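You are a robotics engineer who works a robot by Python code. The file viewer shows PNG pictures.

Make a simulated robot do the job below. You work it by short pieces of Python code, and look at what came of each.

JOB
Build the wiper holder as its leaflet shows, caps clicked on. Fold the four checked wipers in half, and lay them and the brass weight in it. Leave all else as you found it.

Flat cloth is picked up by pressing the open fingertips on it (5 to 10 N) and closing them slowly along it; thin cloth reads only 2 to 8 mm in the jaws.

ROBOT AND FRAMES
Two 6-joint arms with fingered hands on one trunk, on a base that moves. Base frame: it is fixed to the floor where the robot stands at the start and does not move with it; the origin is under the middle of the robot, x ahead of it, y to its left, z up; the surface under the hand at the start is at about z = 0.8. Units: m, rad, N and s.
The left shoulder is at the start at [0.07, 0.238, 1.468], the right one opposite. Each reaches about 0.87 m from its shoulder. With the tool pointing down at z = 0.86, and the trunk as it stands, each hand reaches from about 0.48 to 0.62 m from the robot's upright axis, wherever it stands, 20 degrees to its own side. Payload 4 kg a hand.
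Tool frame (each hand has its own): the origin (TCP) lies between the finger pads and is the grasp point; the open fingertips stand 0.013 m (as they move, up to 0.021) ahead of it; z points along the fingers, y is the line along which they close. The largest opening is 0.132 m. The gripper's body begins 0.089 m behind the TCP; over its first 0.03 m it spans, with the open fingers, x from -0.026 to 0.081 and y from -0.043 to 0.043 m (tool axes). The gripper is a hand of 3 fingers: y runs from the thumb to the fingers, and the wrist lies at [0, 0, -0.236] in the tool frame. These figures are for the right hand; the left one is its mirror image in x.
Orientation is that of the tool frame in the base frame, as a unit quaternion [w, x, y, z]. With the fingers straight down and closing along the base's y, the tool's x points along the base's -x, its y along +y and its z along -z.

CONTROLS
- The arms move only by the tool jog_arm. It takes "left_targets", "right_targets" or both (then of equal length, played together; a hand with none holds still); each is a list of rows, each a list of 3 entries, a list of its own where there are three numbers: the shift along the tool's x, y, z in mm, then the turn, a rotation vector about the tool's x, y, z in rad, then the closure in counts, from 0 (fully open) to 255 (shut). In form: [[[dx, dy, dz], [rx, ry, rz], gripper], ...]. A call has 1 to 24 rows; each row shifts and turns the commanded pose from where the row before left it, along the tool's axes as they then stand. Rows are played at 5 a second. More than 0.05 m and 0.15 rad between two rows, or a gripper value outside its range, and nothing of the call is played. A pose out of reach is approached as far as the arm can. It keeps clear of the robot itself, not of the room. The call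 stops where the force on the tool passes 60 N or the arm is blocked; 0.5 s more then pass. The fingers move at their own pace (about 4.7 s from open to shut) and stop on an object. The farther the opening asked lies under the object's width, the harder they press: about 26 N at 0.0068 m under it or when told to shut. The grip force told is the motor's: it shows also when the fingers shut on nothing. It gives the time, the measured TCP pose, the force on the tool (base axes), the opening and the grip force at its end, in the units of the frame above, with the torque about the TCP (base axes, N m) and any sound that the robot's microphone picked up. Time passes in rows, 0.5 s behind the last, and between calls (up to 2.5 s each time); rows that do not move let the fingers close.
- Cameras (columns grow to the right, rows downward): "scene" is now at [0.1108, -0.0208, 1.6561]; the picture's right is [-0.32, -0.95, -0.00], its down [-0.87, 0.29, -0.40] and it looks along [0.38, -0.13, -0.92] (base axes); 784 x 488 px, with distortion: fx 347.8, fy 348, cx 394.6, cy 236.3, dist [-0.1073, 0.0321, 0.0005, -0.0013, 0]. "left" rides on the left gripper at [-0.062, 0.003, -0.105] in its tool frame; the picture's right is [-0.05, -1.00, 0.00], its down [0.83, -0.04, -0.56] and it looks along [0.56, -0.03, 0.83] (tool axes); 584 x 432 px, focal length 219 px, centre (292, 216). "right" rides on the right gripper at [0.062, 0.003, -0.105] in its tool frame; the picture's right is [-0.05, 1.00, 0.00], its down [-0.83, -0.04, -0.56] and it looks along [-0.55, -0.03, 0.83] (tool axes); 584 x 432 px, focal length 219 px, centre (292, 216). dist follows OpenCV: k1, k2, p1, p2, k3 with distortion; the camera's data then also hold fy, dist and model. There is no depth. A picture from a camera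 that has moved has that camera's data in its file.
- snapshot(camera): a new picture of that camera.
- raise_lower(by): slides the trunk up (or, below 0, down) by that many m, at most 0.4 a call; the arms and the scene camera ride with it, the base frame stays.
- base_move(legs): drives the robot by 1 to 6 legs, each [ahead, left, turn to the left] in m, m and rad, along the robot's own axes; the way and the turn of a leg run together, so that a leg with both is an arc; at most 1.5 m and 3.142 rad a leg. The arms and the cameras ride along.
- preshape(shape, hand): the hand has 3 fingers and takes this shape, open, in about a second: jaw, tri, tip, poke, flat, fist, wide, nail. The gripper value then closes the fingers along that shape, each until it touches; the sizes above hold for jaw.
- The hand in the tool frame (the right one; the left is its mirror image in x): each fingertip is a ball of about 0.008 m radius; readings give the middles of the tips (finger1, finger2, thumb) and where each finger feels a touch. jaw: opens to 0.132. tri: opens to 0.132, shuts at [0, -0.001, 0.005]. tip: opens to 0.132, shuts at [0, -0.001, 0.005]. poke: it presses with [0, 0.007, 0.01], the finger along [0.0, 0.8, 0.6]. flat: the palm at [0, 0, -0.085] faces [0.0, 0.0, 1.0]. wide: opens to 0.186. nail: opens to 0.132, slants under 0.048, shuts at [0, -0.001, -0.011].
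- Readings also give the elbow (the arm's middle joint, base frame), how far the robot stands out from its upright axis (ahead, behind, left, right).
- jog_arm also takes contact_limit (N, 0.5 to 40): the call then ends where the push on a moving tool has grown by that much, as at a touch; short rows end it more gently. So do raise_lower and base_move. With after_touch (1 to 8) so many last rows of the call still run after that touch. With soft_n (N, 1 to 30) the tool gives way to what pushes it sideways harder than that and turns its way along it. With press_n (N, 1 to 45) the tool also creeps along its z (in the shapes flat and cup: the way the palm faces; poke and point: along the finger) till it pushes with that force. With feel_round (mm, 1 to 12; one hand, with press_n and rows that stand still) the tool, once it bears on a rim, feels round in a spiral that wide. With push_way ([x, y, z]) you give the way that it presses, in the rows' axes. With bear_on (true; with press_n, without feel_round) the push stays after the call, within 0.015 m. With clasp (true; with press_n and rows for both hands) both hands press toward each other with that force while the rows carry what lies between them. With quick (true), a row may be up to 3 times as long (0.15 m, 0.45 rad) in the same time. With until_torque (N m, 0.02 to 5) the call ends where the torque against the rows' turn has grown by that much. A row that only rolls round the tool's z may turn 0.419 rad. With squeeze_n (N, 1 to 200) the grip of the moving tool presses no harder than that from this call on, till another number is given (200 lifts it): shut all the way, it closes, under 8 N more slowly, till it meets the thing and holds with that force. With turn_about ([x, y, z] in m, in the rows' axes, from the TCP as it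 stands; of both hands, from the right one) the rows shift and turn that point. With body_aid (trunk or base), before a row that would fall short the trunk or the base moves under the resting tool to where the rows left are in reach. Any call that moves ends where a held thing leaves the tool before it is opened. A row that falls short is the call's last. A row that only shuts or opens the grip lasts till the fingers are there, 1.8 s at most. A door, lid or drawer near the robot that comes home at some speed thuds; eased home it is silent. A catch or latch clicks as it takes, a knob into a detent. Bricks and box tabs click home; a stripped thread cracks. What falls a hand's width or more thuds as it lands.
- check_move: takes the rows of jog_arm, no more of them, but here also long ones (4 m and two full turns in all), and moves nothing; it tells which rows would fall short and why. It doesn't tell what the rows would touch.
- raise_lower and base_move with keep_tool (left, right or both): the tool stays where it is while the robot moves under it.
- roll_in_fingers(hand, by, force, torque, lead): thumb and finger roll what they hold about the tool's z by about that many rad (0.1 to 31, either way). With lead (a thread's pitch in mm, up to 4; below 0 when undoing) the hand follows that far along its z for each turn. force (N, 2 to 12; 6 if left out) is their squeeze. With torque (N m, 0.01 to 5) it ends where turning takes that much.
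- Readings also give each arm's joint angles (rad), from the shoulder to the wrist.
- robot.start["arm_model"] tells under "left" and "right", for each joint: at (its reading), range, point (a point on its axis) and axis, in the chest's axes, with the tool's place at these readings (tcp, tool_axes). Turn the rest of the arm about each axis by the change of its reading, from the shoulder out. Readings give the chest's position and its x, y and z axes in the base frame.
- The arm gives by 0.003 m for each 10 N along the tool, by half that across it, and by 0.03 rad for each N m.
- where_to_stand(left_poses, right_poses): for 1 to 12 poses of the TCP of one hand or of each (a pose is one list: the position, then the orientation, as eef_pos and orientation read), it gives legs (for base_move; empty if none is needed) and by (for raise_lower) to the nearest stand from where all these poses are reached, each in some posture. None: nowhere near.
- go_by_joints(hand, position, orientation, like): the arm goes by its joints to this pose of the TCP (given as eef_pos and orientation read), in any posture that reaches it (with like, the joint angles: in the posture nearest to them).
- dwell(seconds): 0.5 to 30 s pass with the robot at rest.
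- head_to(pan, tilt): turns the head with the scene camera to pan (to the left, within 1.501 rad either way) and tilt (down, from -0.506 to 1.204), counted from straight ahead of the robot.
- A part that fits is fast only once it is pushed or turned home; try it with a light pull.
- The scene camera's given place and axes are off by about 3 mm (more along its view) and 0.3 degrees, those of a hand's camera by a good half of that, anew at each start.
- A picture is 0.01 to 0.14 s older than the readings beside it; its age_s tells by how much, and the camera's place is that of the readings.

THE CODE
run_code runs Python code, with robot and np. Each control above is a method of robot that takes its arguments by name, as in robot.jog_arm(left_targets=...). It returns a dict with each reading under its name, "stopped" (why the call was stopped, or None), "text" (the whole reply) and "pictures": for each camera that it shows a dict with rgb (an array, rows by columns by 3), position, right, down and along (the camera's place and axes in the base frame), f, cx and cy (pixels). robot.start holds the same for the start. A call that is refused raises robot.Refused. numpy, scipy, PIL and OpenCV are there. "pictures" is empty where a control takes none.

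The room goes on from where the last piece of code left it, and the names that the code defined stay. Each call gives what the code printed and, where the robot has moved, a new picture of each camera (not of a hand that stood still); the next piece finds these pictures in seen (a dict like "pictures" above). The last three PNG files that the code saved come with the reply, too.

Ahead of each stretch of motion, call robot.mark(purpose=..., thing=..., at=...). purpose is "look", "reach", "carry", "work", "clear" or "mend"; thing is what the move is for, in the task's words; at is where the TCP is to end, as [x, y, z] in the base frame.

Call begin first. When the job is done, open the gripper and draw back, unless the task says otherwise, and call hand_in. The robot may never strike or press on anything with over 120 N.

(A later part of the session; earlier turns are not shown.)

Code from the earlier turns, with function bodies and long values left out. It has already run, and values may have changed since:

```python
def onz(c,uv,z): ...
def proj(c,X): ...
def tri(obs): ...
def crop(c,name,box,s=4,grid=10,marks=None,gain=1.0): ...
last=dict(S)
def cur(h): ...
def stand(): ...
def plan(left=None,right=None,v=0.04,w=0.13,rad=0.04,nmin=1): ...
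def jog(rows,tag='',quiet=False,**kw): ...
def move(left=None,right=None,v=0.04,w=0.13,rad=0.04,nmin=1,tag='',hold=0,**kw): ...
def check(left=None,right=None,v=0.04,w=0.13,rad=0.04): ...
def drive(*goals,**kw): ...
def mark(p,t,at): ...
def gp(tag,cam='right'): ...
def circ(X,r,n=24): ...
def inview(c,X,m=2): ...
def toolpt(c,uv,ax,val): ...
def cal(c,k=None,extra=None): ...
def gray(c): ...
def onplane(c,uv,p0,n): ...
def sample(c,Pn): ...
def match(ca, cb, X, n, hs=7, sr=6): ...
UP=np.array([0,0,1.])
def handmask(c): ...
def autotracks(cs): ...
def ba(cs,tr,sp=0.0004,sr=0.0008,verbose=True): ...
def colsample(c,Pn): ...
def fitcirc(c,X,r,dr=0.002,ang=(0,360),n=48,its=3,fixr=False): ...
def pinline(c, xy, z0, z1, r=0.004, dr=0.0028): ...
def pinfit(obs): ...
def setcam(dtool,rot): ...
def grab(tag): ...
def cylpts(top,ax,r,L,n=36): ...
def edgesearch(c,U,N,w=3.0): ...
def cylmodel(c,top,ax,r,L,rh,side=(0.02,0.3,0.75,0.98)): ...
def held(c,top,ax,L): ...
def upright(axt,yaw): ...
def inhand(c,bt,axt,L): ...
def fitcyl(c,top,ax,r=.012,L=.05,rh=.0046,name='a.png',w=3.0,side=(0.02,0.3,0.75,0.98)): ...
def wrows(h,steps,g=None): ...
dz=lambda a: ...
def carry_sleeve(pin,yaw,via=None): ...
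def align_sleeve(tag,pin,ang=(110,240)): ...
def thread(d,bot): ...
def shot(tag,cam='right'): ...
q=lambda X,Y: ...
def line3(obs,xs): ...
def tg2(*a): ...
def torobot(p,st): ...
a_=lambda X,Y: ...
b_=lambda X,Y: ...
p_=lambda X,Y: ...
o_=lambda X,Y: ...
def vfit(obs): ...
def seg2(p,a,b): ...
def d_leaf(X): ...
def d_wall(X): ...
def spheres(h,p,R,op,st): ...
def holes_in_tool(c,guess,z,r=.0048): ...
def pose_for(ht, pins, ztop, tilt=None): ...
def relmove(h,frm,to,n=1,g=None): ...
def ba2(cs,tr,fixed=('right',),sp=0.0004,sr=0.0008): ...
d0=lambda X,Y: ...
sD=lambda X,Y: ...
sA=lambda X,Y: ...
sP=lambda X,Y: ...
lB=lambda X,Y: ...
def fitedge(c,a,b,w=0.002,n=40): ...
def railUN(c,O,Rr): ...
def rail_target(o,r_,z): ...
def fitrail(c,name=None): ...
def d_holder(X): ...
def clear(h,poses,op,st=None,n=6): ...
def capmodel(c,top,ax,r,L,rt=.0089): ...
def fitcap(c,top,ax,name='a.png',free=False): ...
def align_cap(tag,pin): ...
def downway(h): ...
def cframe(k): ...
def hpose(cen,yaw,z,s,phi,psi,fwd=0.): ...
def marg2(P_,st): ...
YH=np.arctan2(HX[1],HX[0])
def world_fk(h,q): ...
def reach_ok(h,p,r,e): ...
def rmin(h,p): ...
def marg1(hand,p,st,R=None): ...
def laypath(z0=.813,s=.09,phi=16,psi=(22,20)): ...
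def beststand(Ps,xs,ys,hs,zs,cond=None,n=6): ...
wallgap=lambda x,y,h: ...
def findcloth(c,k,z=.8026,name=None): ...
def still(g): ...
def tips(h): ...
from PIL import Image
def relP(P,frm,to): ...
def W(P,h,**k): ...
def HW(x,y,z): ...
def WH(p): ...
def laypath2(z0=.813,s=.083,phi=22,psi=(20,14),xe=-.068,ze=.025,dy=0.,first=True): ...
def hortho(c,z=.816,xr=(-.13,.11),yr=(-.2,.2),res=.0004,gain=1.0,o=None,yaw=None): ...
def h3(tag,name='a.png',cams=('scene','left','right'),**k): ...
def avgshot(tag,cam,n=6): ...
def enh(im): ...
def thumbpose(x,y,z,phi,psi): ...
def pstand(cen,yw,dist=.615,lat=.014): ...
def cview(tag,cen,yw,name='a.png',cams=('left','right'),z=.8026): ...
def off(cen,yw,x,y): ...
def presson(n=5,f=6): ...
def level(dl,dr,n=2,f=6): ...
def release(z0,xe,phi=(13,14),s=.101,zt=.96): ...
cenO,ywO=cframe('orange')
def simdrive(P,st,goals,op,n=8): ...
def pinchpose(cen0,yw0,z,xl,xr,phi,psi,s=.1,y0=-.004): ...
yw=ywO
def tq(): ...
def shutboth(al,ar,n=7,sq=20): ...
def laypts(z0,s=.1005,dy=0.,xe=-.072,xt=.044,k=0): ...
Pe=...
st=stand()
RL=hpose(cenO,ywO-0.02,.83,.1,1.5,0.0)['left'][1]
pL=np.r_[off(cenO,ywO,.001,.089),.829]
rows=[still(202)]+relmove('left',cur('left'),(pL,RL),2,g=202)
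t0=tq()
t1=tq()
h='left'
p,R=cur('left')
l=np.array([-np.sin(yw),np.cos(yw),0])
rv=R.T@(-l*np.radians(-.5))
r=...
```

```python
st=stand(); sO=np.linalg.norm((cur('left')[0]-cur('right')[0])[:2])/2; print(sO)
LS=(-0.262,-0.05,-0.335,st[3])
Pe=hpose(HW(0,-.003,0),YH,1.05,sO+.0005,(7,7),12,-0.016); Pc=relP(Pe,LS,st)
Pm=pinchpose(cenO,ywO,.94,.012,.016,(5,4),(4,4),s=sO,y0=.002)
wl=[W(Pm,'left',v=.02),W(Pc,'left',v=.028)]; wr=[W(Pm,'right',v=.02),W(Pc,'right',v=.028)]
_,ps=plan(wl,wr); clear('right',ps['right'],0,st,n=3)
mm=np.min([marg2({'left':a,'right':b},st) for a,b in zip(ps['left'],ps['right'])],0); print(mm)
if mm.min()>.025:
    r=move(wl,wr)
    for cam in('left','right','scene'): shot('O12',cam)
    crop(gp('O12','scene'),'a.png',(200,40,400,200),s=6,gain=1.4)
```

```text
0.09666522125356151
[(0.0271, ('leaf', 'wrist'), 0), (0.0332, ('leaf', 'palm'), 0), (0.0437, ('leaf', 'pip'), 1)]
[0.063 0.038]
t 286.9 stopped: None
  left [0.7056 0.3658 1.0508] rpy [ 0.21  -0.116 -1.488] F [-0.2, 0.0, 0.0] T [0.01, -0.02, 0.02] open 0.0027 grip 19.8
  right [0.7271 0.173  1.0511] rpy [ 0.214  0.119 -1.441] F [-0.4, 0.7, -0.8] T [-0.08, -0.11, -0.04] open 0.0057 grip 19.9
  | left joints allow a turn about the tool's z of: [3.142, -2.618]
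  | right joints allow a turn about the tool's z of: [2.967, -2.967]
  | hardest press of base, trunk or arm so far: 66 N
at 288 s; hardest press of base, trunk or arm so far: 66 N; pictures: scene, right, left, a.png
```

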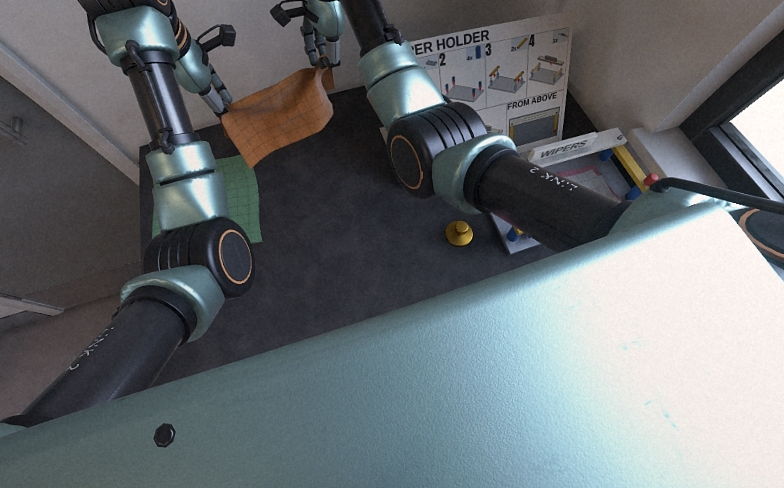

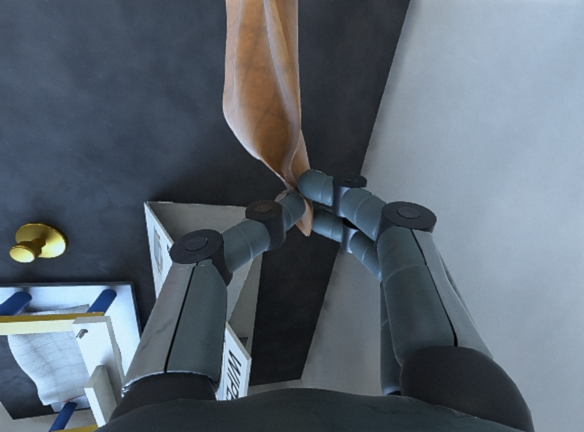

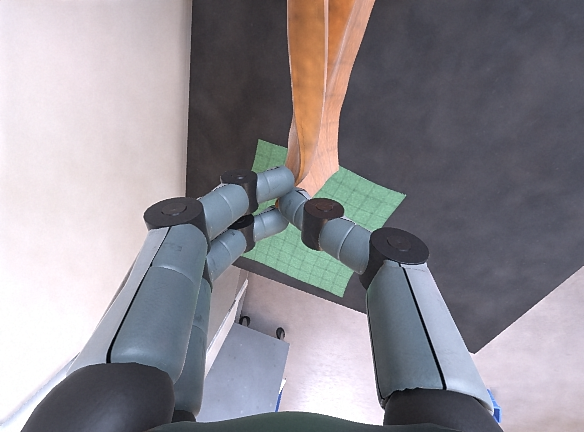

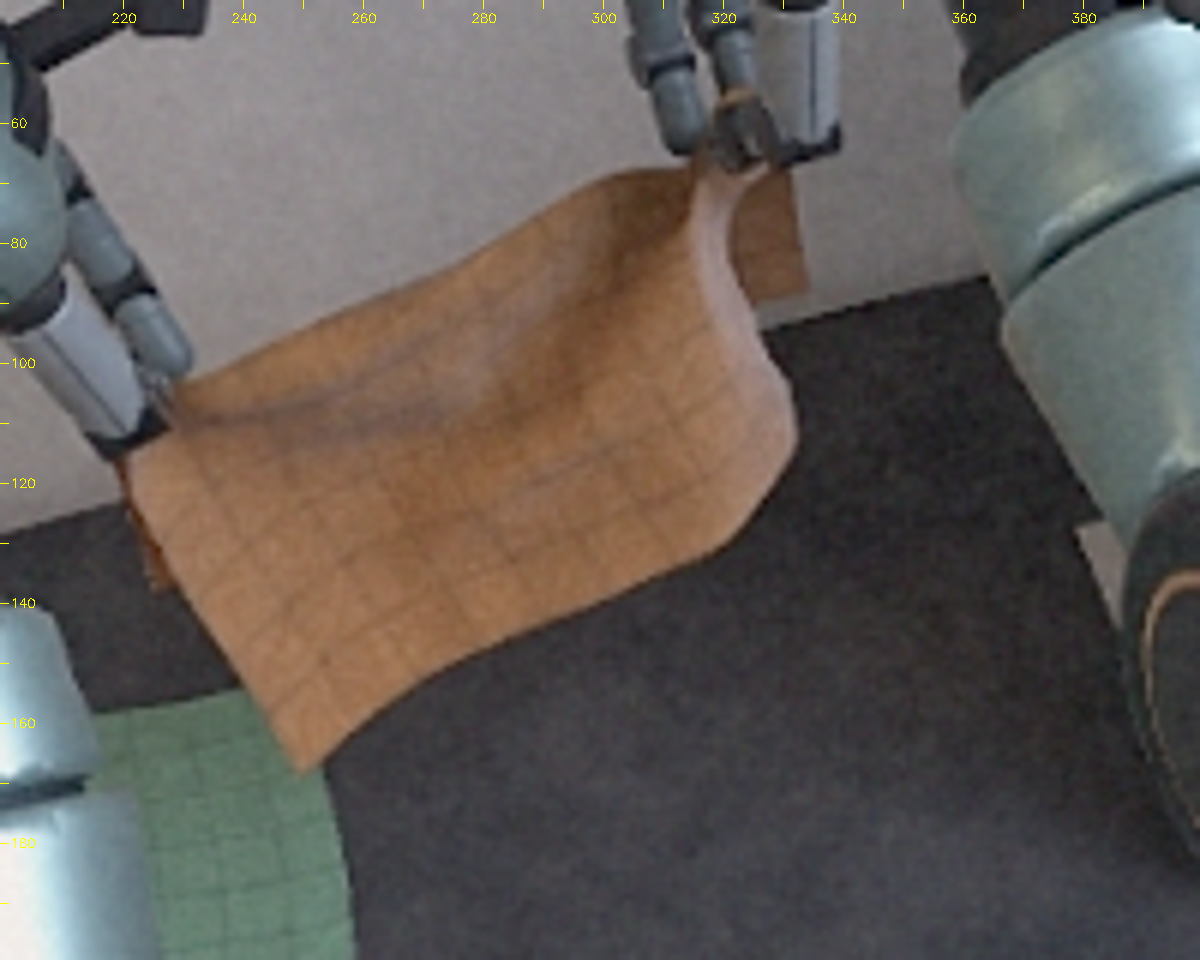

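```python
for cam in('left','right','scene'): avgshot('O13',cam,4)
cs,cl,cr=[gp('O13',k) for k in('scene','left','right')]
crop(enh(cr['rgb']),'b.png',(200,0,360,260),s=4,gain=1.3)
crop(enh(cl['rgb']),'c.png',(250,0,410,260),s=4,gain=1.1)
pl,pr=cur('left')[0],cur('right')[0]; mid=(pl+pr)/2; ll=(pl-pr)/np.linalg.norm(pl-pr); dd=np.cross(ll,UP)
def loc(X): return np.round([(X-mid)@dd,(X-mid)@ll,X[2]-mid[2]],3)
X,e=tri([(cs,(250,168)),(cl,(339,166))]); print('near-left',loc(X),e)
for nm,uv in(('far-left',(225,138)),('far-right',(334,88)),('nr',(332,111)),('nr2',(320,131)),('nm',(282,147))):
    print(nm,[loc(onz(cs,uv,mid[2]+z)) for z in(-.08,-.095,-.11,-.125)],[np.round(proj(cr if 'left' not in nm else cl,onz(cs,uv,mid[2]+z))) for z in(-.08,-.095,-.11,-.125)])
```

```text
near-left [-0.024  0.112 -0.149] [array([ 1. , -0.2]), array([-0.6,  1.7])]
far-left [array([ 0.012,  0.126, -0.08 ]), array([ 0.028,  0.128, -0.095]), array([ 0.044,  0.129, -0.11 ]), array([ 0.059,  0.13 , -0.125])] [array([296., 197.]), array([284., 191.]), array([273., 186.]), array([264., 182.])]
far-right [array([ 0.015, -0.116, -0.08 ]), array([ 0.031, -0.122, -0.095]), array([ 0.046, -0.127, -0.11 ]), array([ 0.062, -0.133, -0.125])] [array([290., 189.]), array([303., 187.]), array([314., 186.]), array([323., 184.])]
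nr [array([-0.041, -0.084, -0.08 ]), array([-0.027, -0.088, -0.095]), array([-0.013, -0.093, -0.11 ]), array([ 0.002, -0.097, -0.125])] [array([222., 159.]), array([240., 159.]), array([255., 159.]), array([269., 159.])]
nr2 [array([-0.075, -0.04 , -0.08 ]), array([-0.061, -0.044, -0.095]), array([-0.048, -0.047, -0.11 ]), array([-0.035, -0.05 , -0.125])] [array([160., 103.]), array([185., 107.]), array([207., 110.]), array([224., 113.])]
nm [array([-0.07 ,  0.038, -0.08 ]), array([-0.057,  0.037, -0.095]), array([-0.044,  0.036, -0.11 ]), array([-0.031,  0.035, -0.125])] [array([120., -59.]), array([156., -39.]), array([185., -24.]), array([208., -11.])]
at 294 s; hardest press of base, trunk or arm so far: 66 N; pictures: b.png, c.png
```

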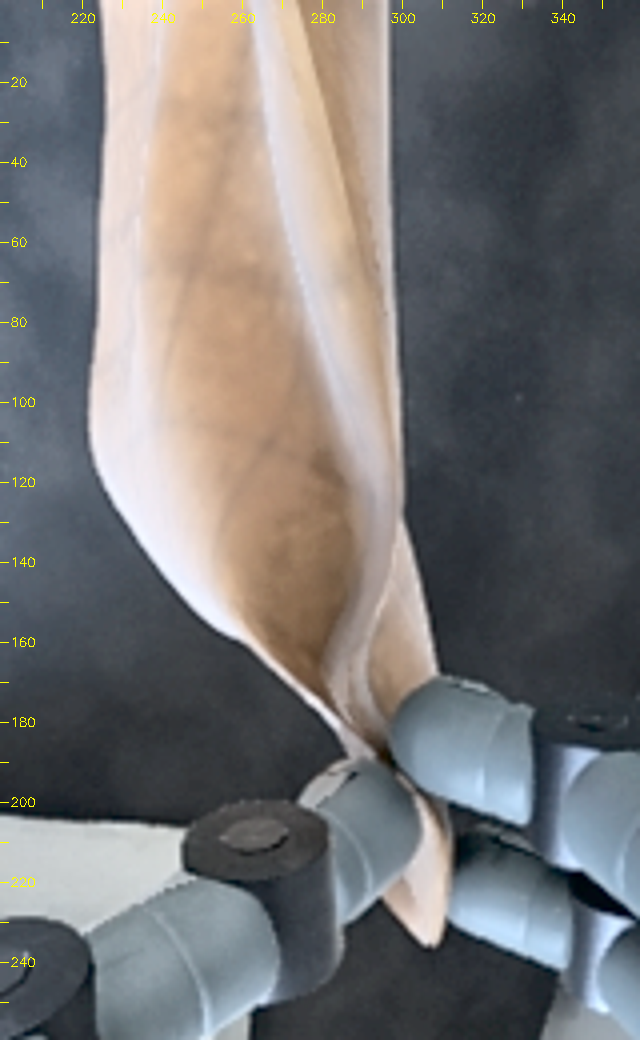

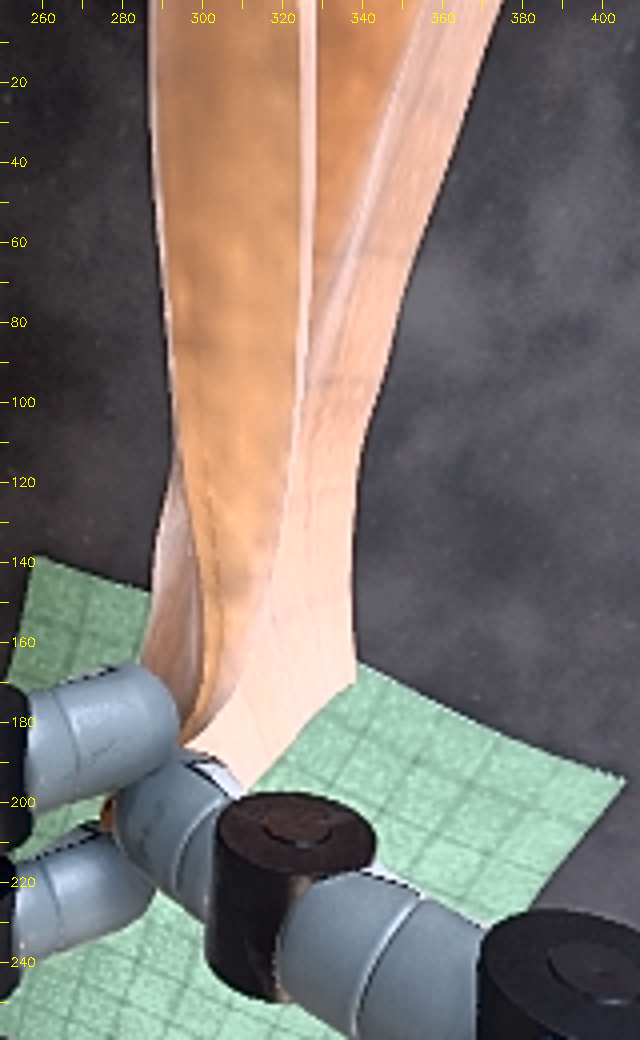

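```python
r=drive((-0.20,0.29,-0.15),(LS[0],LS[1],LS[2]))
for cam in('left','right','scene'): shot('O14',cam)
c=gp('O14','scene')
pts=[HW(x,y,.813) for x in(-.095,.095) for y in(-.18,.18)]+[HW(-.06,y,.901) for y in(-.16,.16)]
crop(c,'a.png',(180,30,410,250),s=5,gain=1.5,marks=[proj(c,p) for p in pts])
for h in('left','right'): print(WH(cur(h)[0]))
```

```text
t 300.5 stopped: None
  left [ 0.371  -0.1372  1.0499] rpy [ 0.21  -0.123 -1.718] F [-0.4, -0.1, -0.3] T [0.0, -0.07, 0.02] open 0.0025 grip 20.1
  right [ 0.3476 -0.3298  1.0512] rpy [ 0.213  0.116 -1.672] F [-0.4, 0.6, -0.4] T [-0.07, -0.09, -0.01] open 0.0057 grip 20.7
  | hardest press of base, trunk or arm so far: 66 N
stand (-0.2688, -0.0393, -0.342, 1.3094) [0.73, 0.27, 0.31, 0.3]
[-0.0229  0.0978  1.0499]
[-0.0238 -0.0962  1.0512]
at 301 s; hardest press of base, trunk or arm so far: 66 N; pictures: scene, right, left, a.png
```

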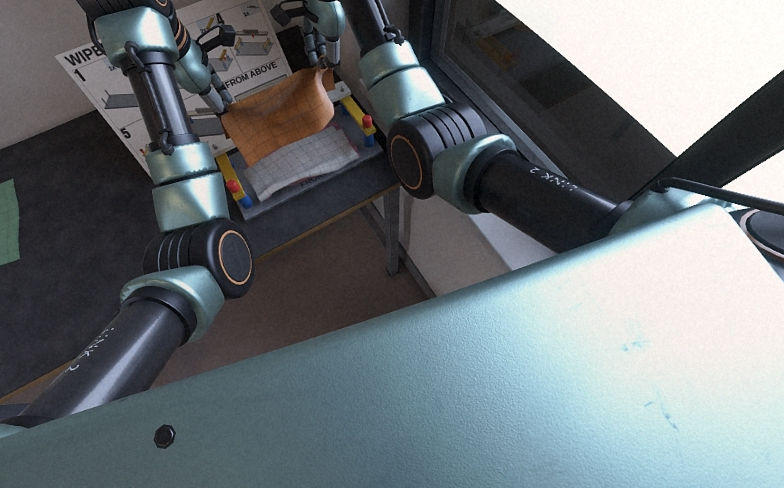

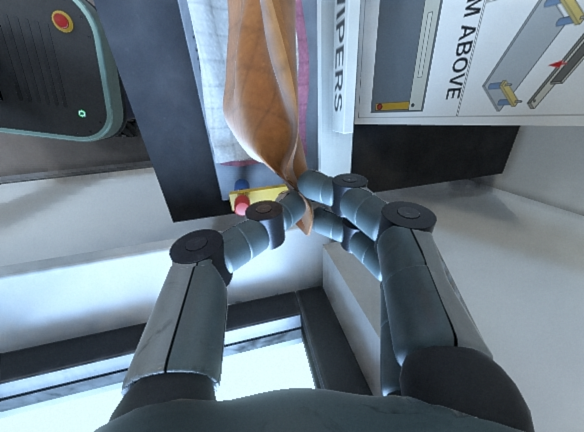

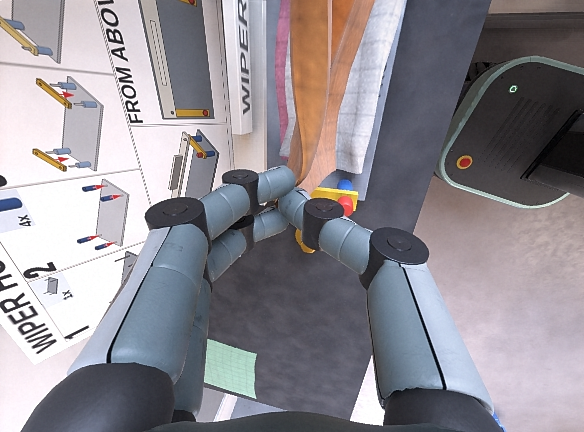

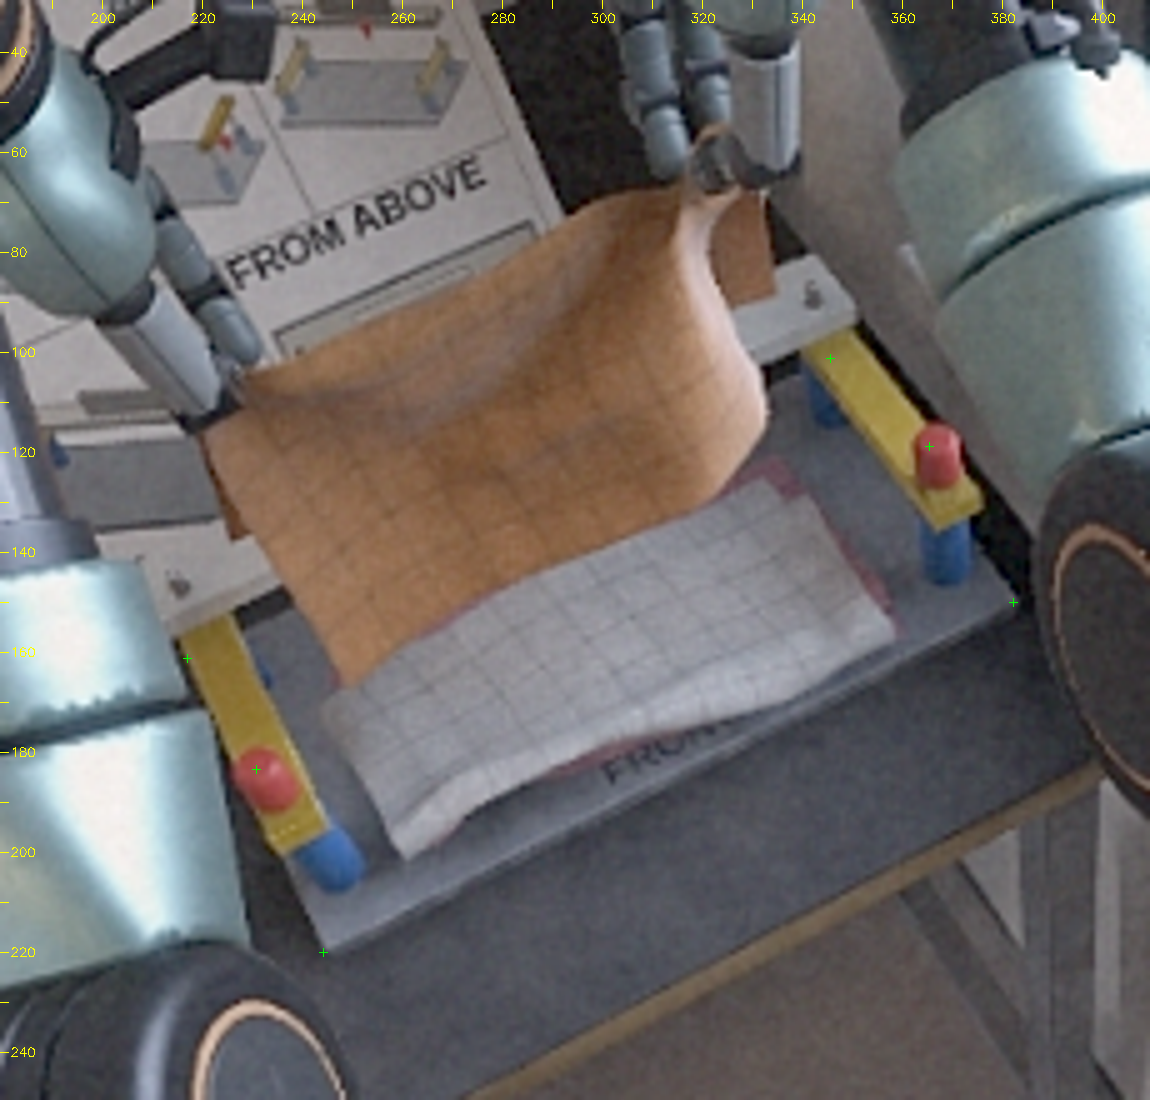

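```python
st=stand()
def lp(xl,xr,zl,zr,phi,psi,s,dy=0.):
    sl=np.sqrt(max((2*s)**2-(zl-zr)**2-(xl-xr)**2,0))/2; yaw=YH+np.arctan2(xr-xl,2*sl)
    P=hpose(HW((xl+xr)/2,dy,0),yaw,0,np.hypot(sl,(xl-xr)/2),phi,psi)
    return {h:(P[h][0]+[0,0,z],P[h][1]) for h,z in(('left',zl),('right',zr))}
s_=sO+.0005
LP=[lp(0,-.002,1.012,1.0,(6,10),17,s_,-.004),lp(.056,.05,.987,.967,(2,8),24,s_,-.004),lp(.056,.048,.968,.948,(2,8),24,s_,-.004),
    lp(.022,.018,.955,.938,(5,8),20,s_,-.004),lp(.016,.012,.917,.915,(7,7),16,s_,-.003),lp(-.02,-.025,.882,.882,(10,8),12,s_,-.003),lp(-.043,-.05,.86,.86,(12,10),10,s_,-.003)]
for P in LP: print(marg2(P,st))
wl=[W(P,'left') for P in LP]; wr=[W(P,'right') for P in LP]
_,ps=plan(wl,wr,v=.015,rad=.02)
for h in ps: clear(h,ps[h],0,st,n=3)
check(wl,wr,v=.016,rad=.02)
```

```text
[0.07, 0.095]
[0.104, 0.053]
[0.103, 0.047]
[0.074, 0.086]
[0.107, 0.045]
[0.083, 0.078]
[0.068, 0.069]
[(0.0249, ('holder', 'dip'), 19), (0.027, ('holder', 'mid'), 19), (0.028, ('holder', 'tip'), 13)]
[(0.0186, ('holder', 'dip'), 19), (0.022, ('holder', 'mid'), 19), (0.023, ('holder', 'tip'), 9)]
19 rows: every row is in reach
left fingertips at the last pose, as now bent (base frame): [[0.355, -0.154, 0.86], [0.362, -0.131, 0.856], [0.348, -0.14, 0.859]]
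right fingertips at the last pose, as now bent (base frame): [[0.332, -0.321, 0.859], [0.335, -0.346, 0.857], [0.319, -0.332, 0.857]]
at 305 s; hardest press of base, trunk or arm so far: 66 N; pictures: scene
```

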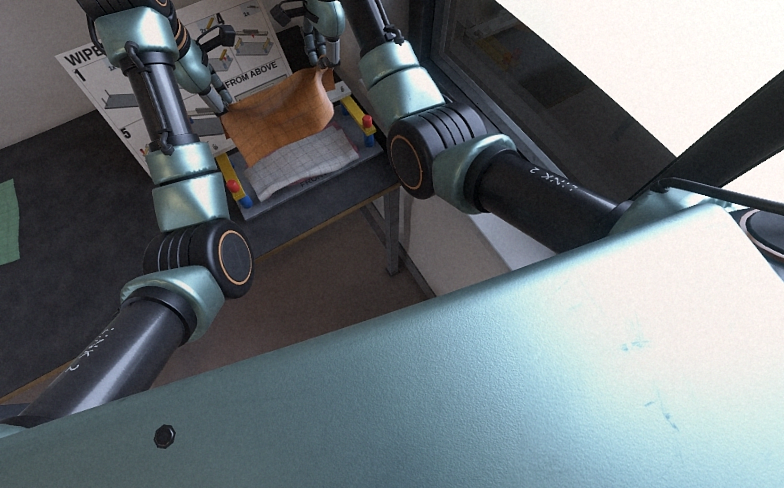

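```python
mark('carry','orange wiper',LP[-1]['right'][0])
r=move(wl[:3],wr[:3],v=.016,rad=.02)
for cam in('left','right','scene'): avgshot('O15',cam,2)
crop(gp('O15','scene'),'a.png',(190,50,400,230),s=5.5,gain=1.5)
```

```text
t 307.7 stopped: None
  left [ 0.4482 -0.1537  0.9684] rpy [ 0.42  -0.033 -1.743] F [-0.3, -0.1, -0.1] T [0.01, -0.03, 0.03] open 0.0025 grip 20.0
  right [ 0.4181 -0.3448  0.9477] rpy [ 0.421  0.13  -1.672] F [-0.4, 0.8, -0.5] T [-0.11, -0.1, -0.06] open 0.0055 grip 19.7
  | left joints allow a turn about the tool's z of: [3.142, -2.618]
  | right joints allow a turn about the tool's z of: [2.967, -2.967]
  | hardest press of base, trunk or arm so far: 66 N
at 309 s; hardest press of base, trunk or arm so far: 66 N; pictures: scene, right, left, a.png
```

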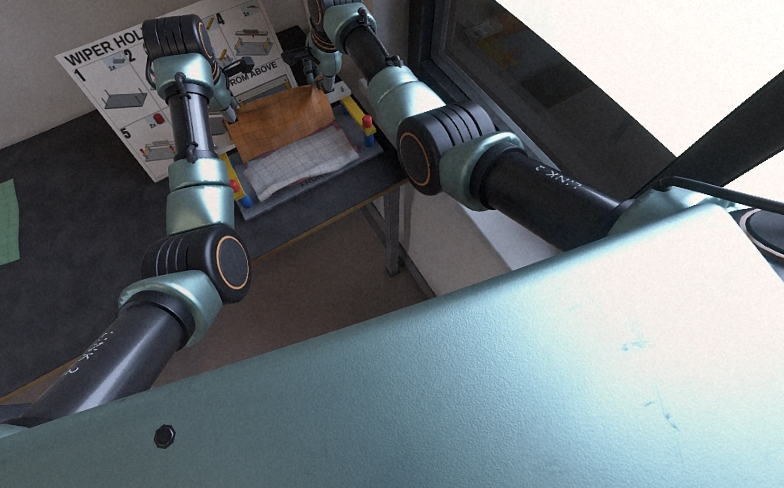

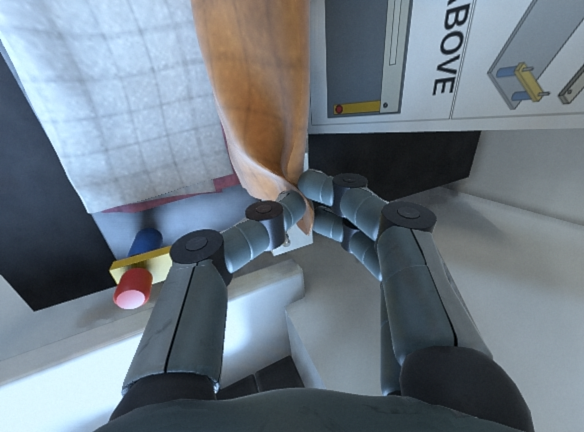

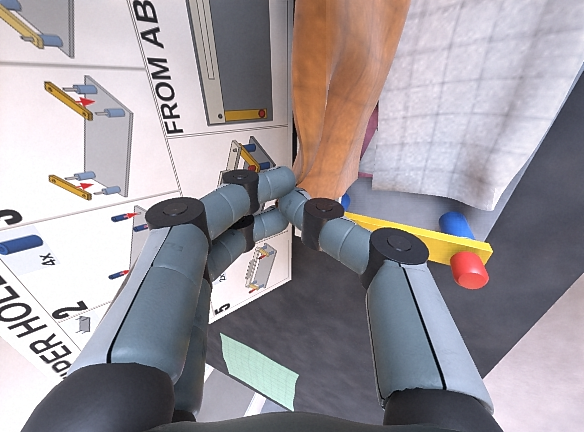

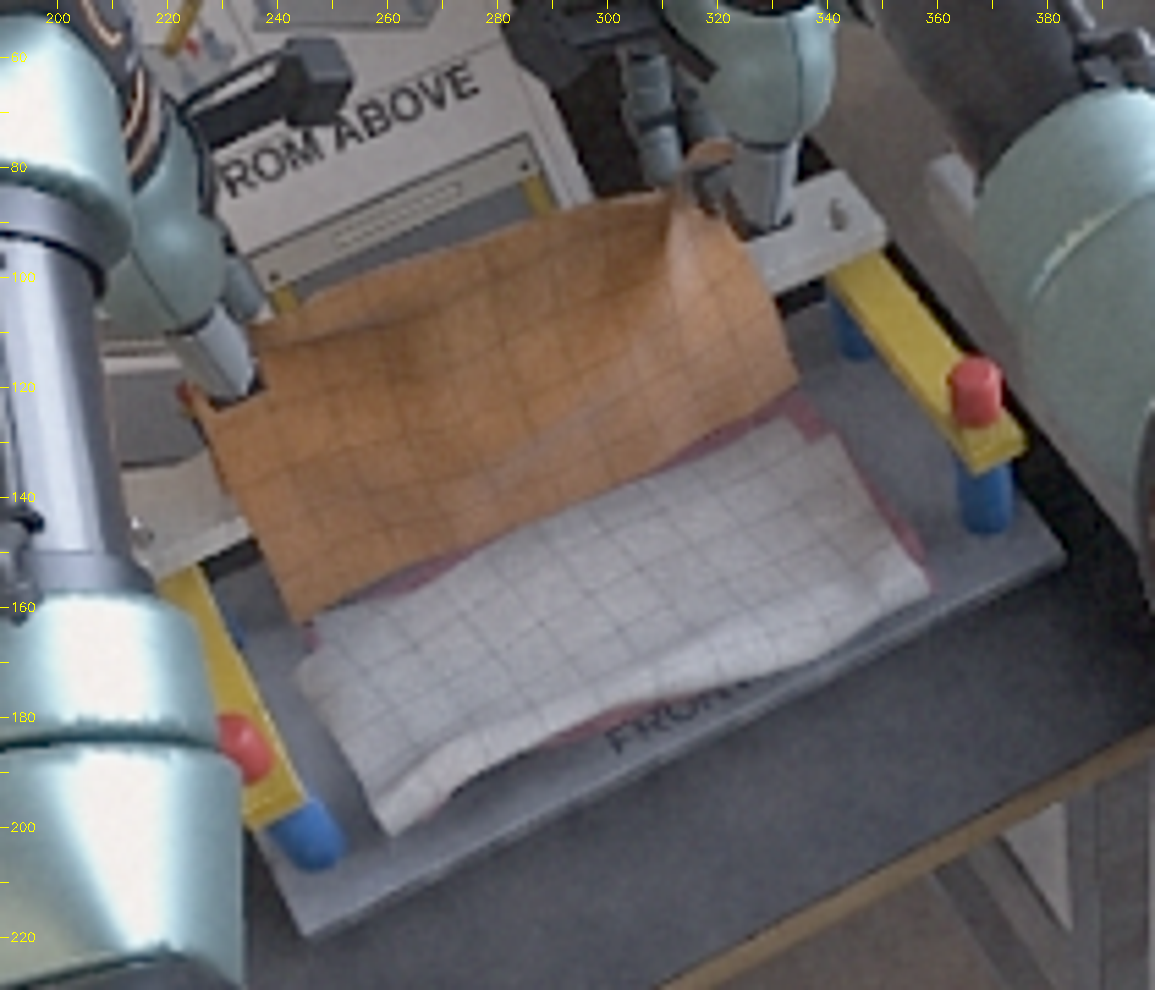

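```python
cs,cl,cr=[gp('O15',k) for k in('scene','left','right')]
zs=(.815,.825,.835,.845,.855)
ml=[proj(cl,onz(cs,(244.5,163),z)) for z in zs]; mr=[proj(cr,onz(cs,(334.5,119),z)) for z in zs]
print([WH(onz(cs,(244.5,163),z)).round(3) for z in zs]); print([WH(onz(cs,(334.5,119),z)).round(3) for z in zs]); print(np.round(ml),np.round(mr))
crop(cl,'b.png',(290,90,420,230),s=6,gain=1.1,marks=ml); crop(cr,'c.png',(190,100,320,240),s=6,gain=1.2,marks=mr)
```

```text
[array([0.05 , 0.123, 0.815]), array([0.041, 0.122, 0.825]), array([0.032, 0.121, 0.835]), array([0.023, 0.12 , 0.845]), array([0.014, 0.12 , 0.855])]
[array([ 0.054, -0.126,  0.815]), array([ 0.045, -0.123,  0.825]), array([ 0.036, -0.121,  0.835]), array([ 0.027, -0.118,  0.845]), array([ 0.018, -0.115,  0.855])]
[[350. 174.]
 [357. 177.]
 [364. 181.]
 [372. 185.]
 [380. 190.]] [[251. 183.]
 [245. 185.]
 [238. 186.]
 [230. 188.]
 [221. 190.]]
at 309 s; hardest press of base, trunk or arm so far: 66 N; pictures: b.png, c.png
```

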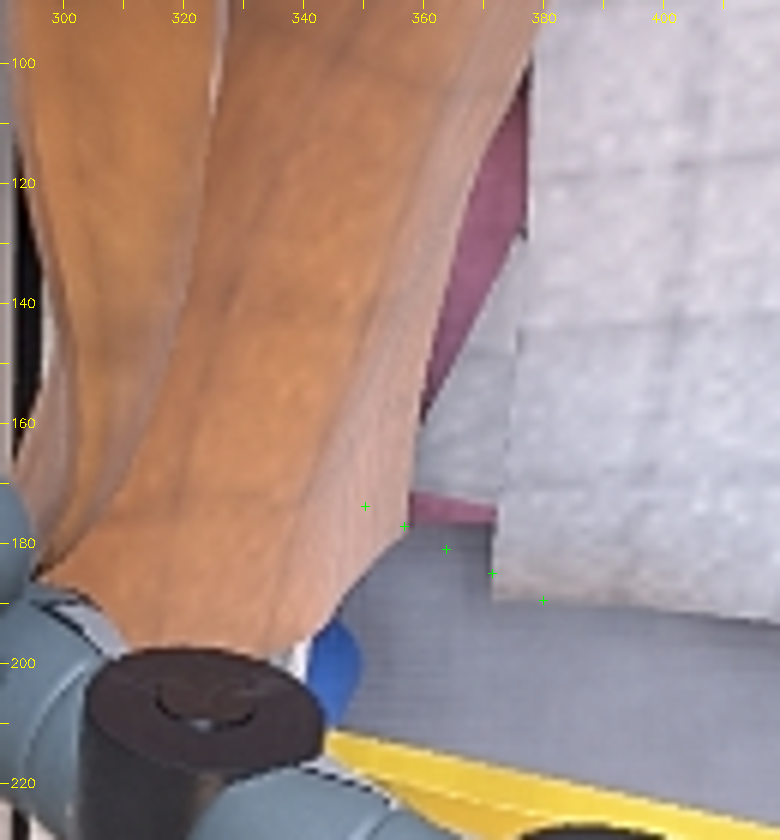

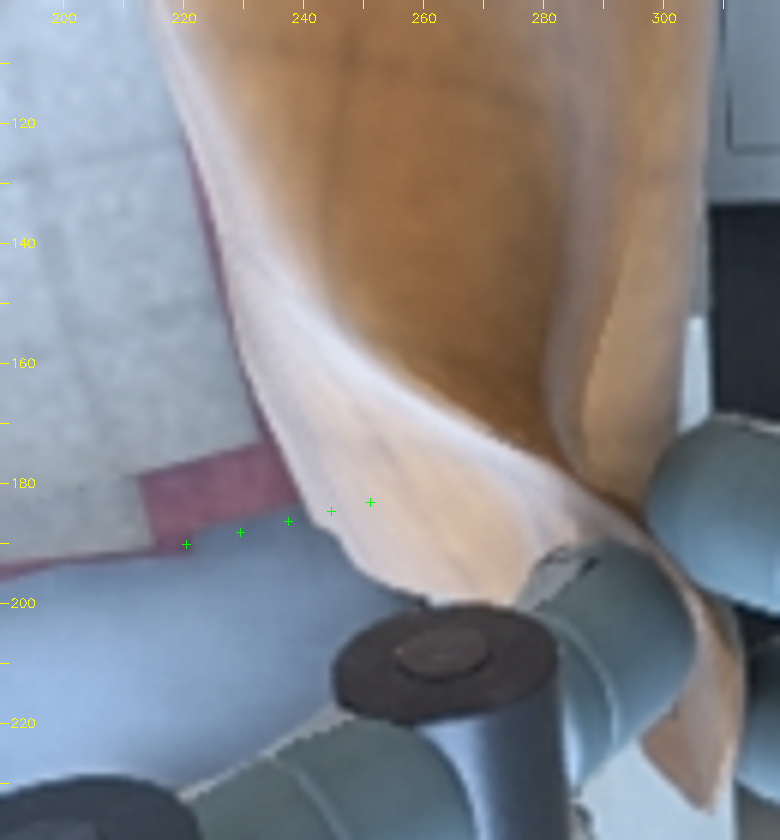

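```python
LQ=[lp(.053,.044,.955,.936,(2,8),23,s_,-.004),lp(.022,.016,.944,.926,(5,8),20,s_,-.004),lp(.014,.008,.915,.908,(7,8),16,s_,-.003),lp(-.02,-.025,.882,.88,(10,8),12,s_,-.003),lp(-.041,-.047,.862,.862,(12,10),10,s_,-.003)]
wl=[W(P,'left') for P in LQ]; wr=[W(P,'right') for P in LQ]
_,ps=plan(wl,wr,v=.013,rad=.01)
for h in ps: clear(h,ps[h],0.006,st,n=2)
mm=np.min([marg2({'left':a,'right':b},st) for a,b in zip(ps['left'],ps['right'])],0); print(mm)
if mm.min()>.025:
    r=move(wl,wr,v=.013,rad=.01)
    for cam in('left','right','scene'): avgshot('O16',cam,2)
    h3('O16',res=.0005,z=.822)
```

```text
[(0.0252, ('holder', 'tip'), 6), (0.0253, ('holder', 'dip'), 12)]
[(0.0133, ('holder', 'tip'), 1), (0.0191, ('holder', 'dip'), 12)]
[0.072 0.044]
t 312.5 stopped: None
  left [ 0.3527 -0.1381  0.8621] rpy [ 0.178 -0.204 -1.751] F [-0.5, 0.3, -0.2] T [-0.06, -0.09, 0.03] open 0.0025 grip 19.9
  right [ 0.3231 -0.3303  0.8622] rpy [ 0.176  0.171 -1.69 ] F [-0.2, 0.5, -0.6] T [-0.06, -0.08, -0.02] open 0.0055 grip 20.1
  | left joints allow a turn about the tool's z of: [3.142, -2.618]
  | right joints allow a turn about the tool's z of: [2.967, -2.793]
  | hardest press of base, trunk or arm so far: 66 N
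at 313 s; hardest press of base, trunk or arm so far: 66 N; pictures: scene, right, left, a.png
```

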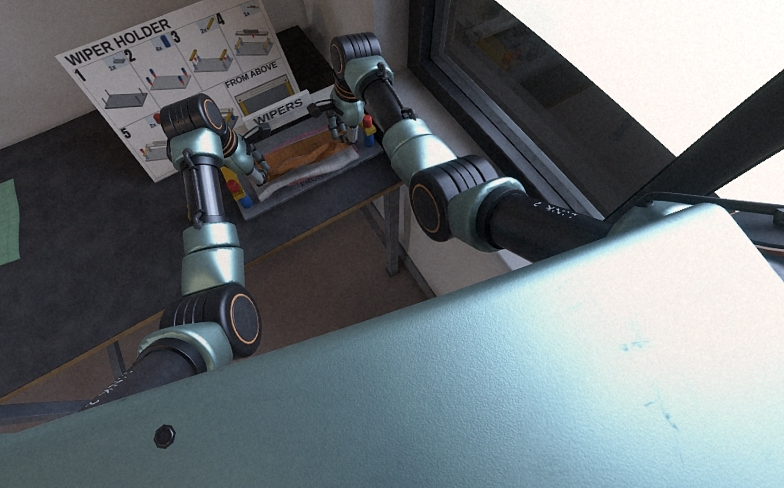

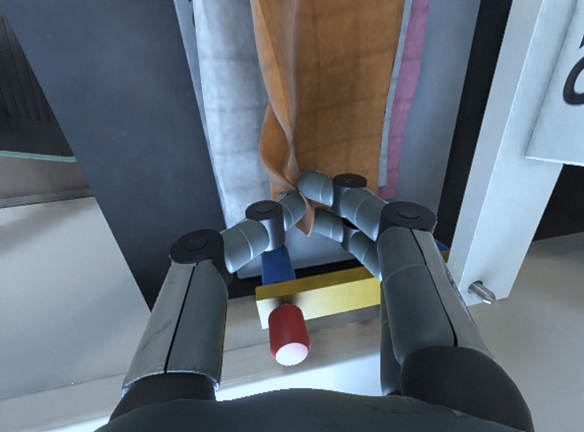

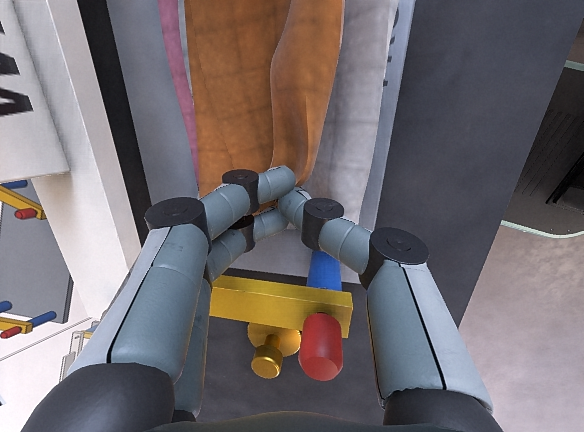

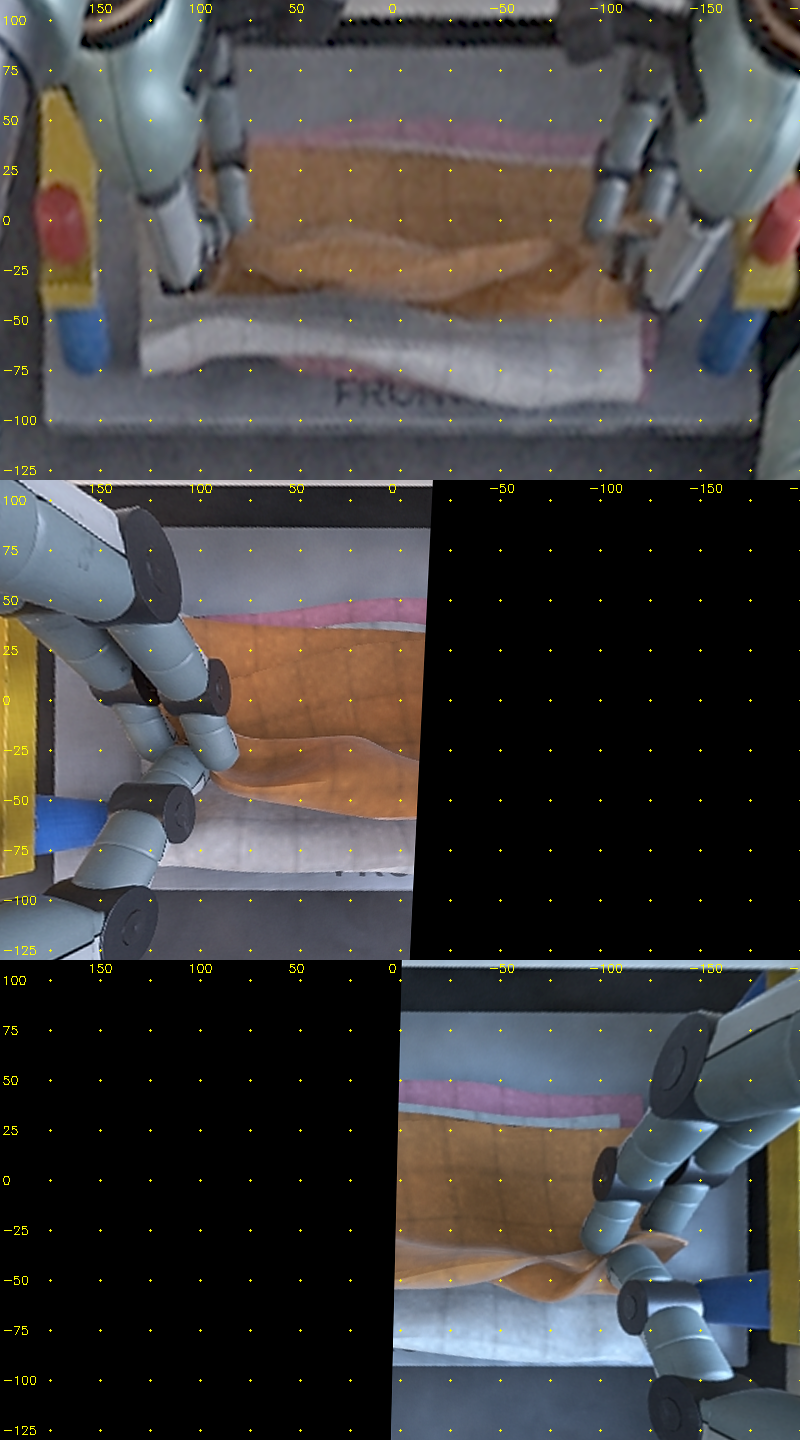

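```python
for cam in('left','right','scene'): avgshot('O17',cam,8)
Image.fromarray(np.vstack([enh(hortho(gp('O17','left'),z=.822,xr=(-.08,.06),yr=(-.02,.14),res=.0002)),enh(hortho(gp('O17','right'),z=.822,xr=(-.08,.06),yr=(-.15,.01),res=.0002))])).save('a.png')
crop(enh(gp('O17','scene')['rgb']),'c.png',(235,115,370,215),s=8,gain=1.3)
crop(enh(gp('O17','left')['rgb']),'b.png',(150,0,400,280),s=4,gain=1.2)
```

```text
at 313 s; hardest press of base, trunk or arm so far: 66 N; pictures: a.png, c.png, b.png
```

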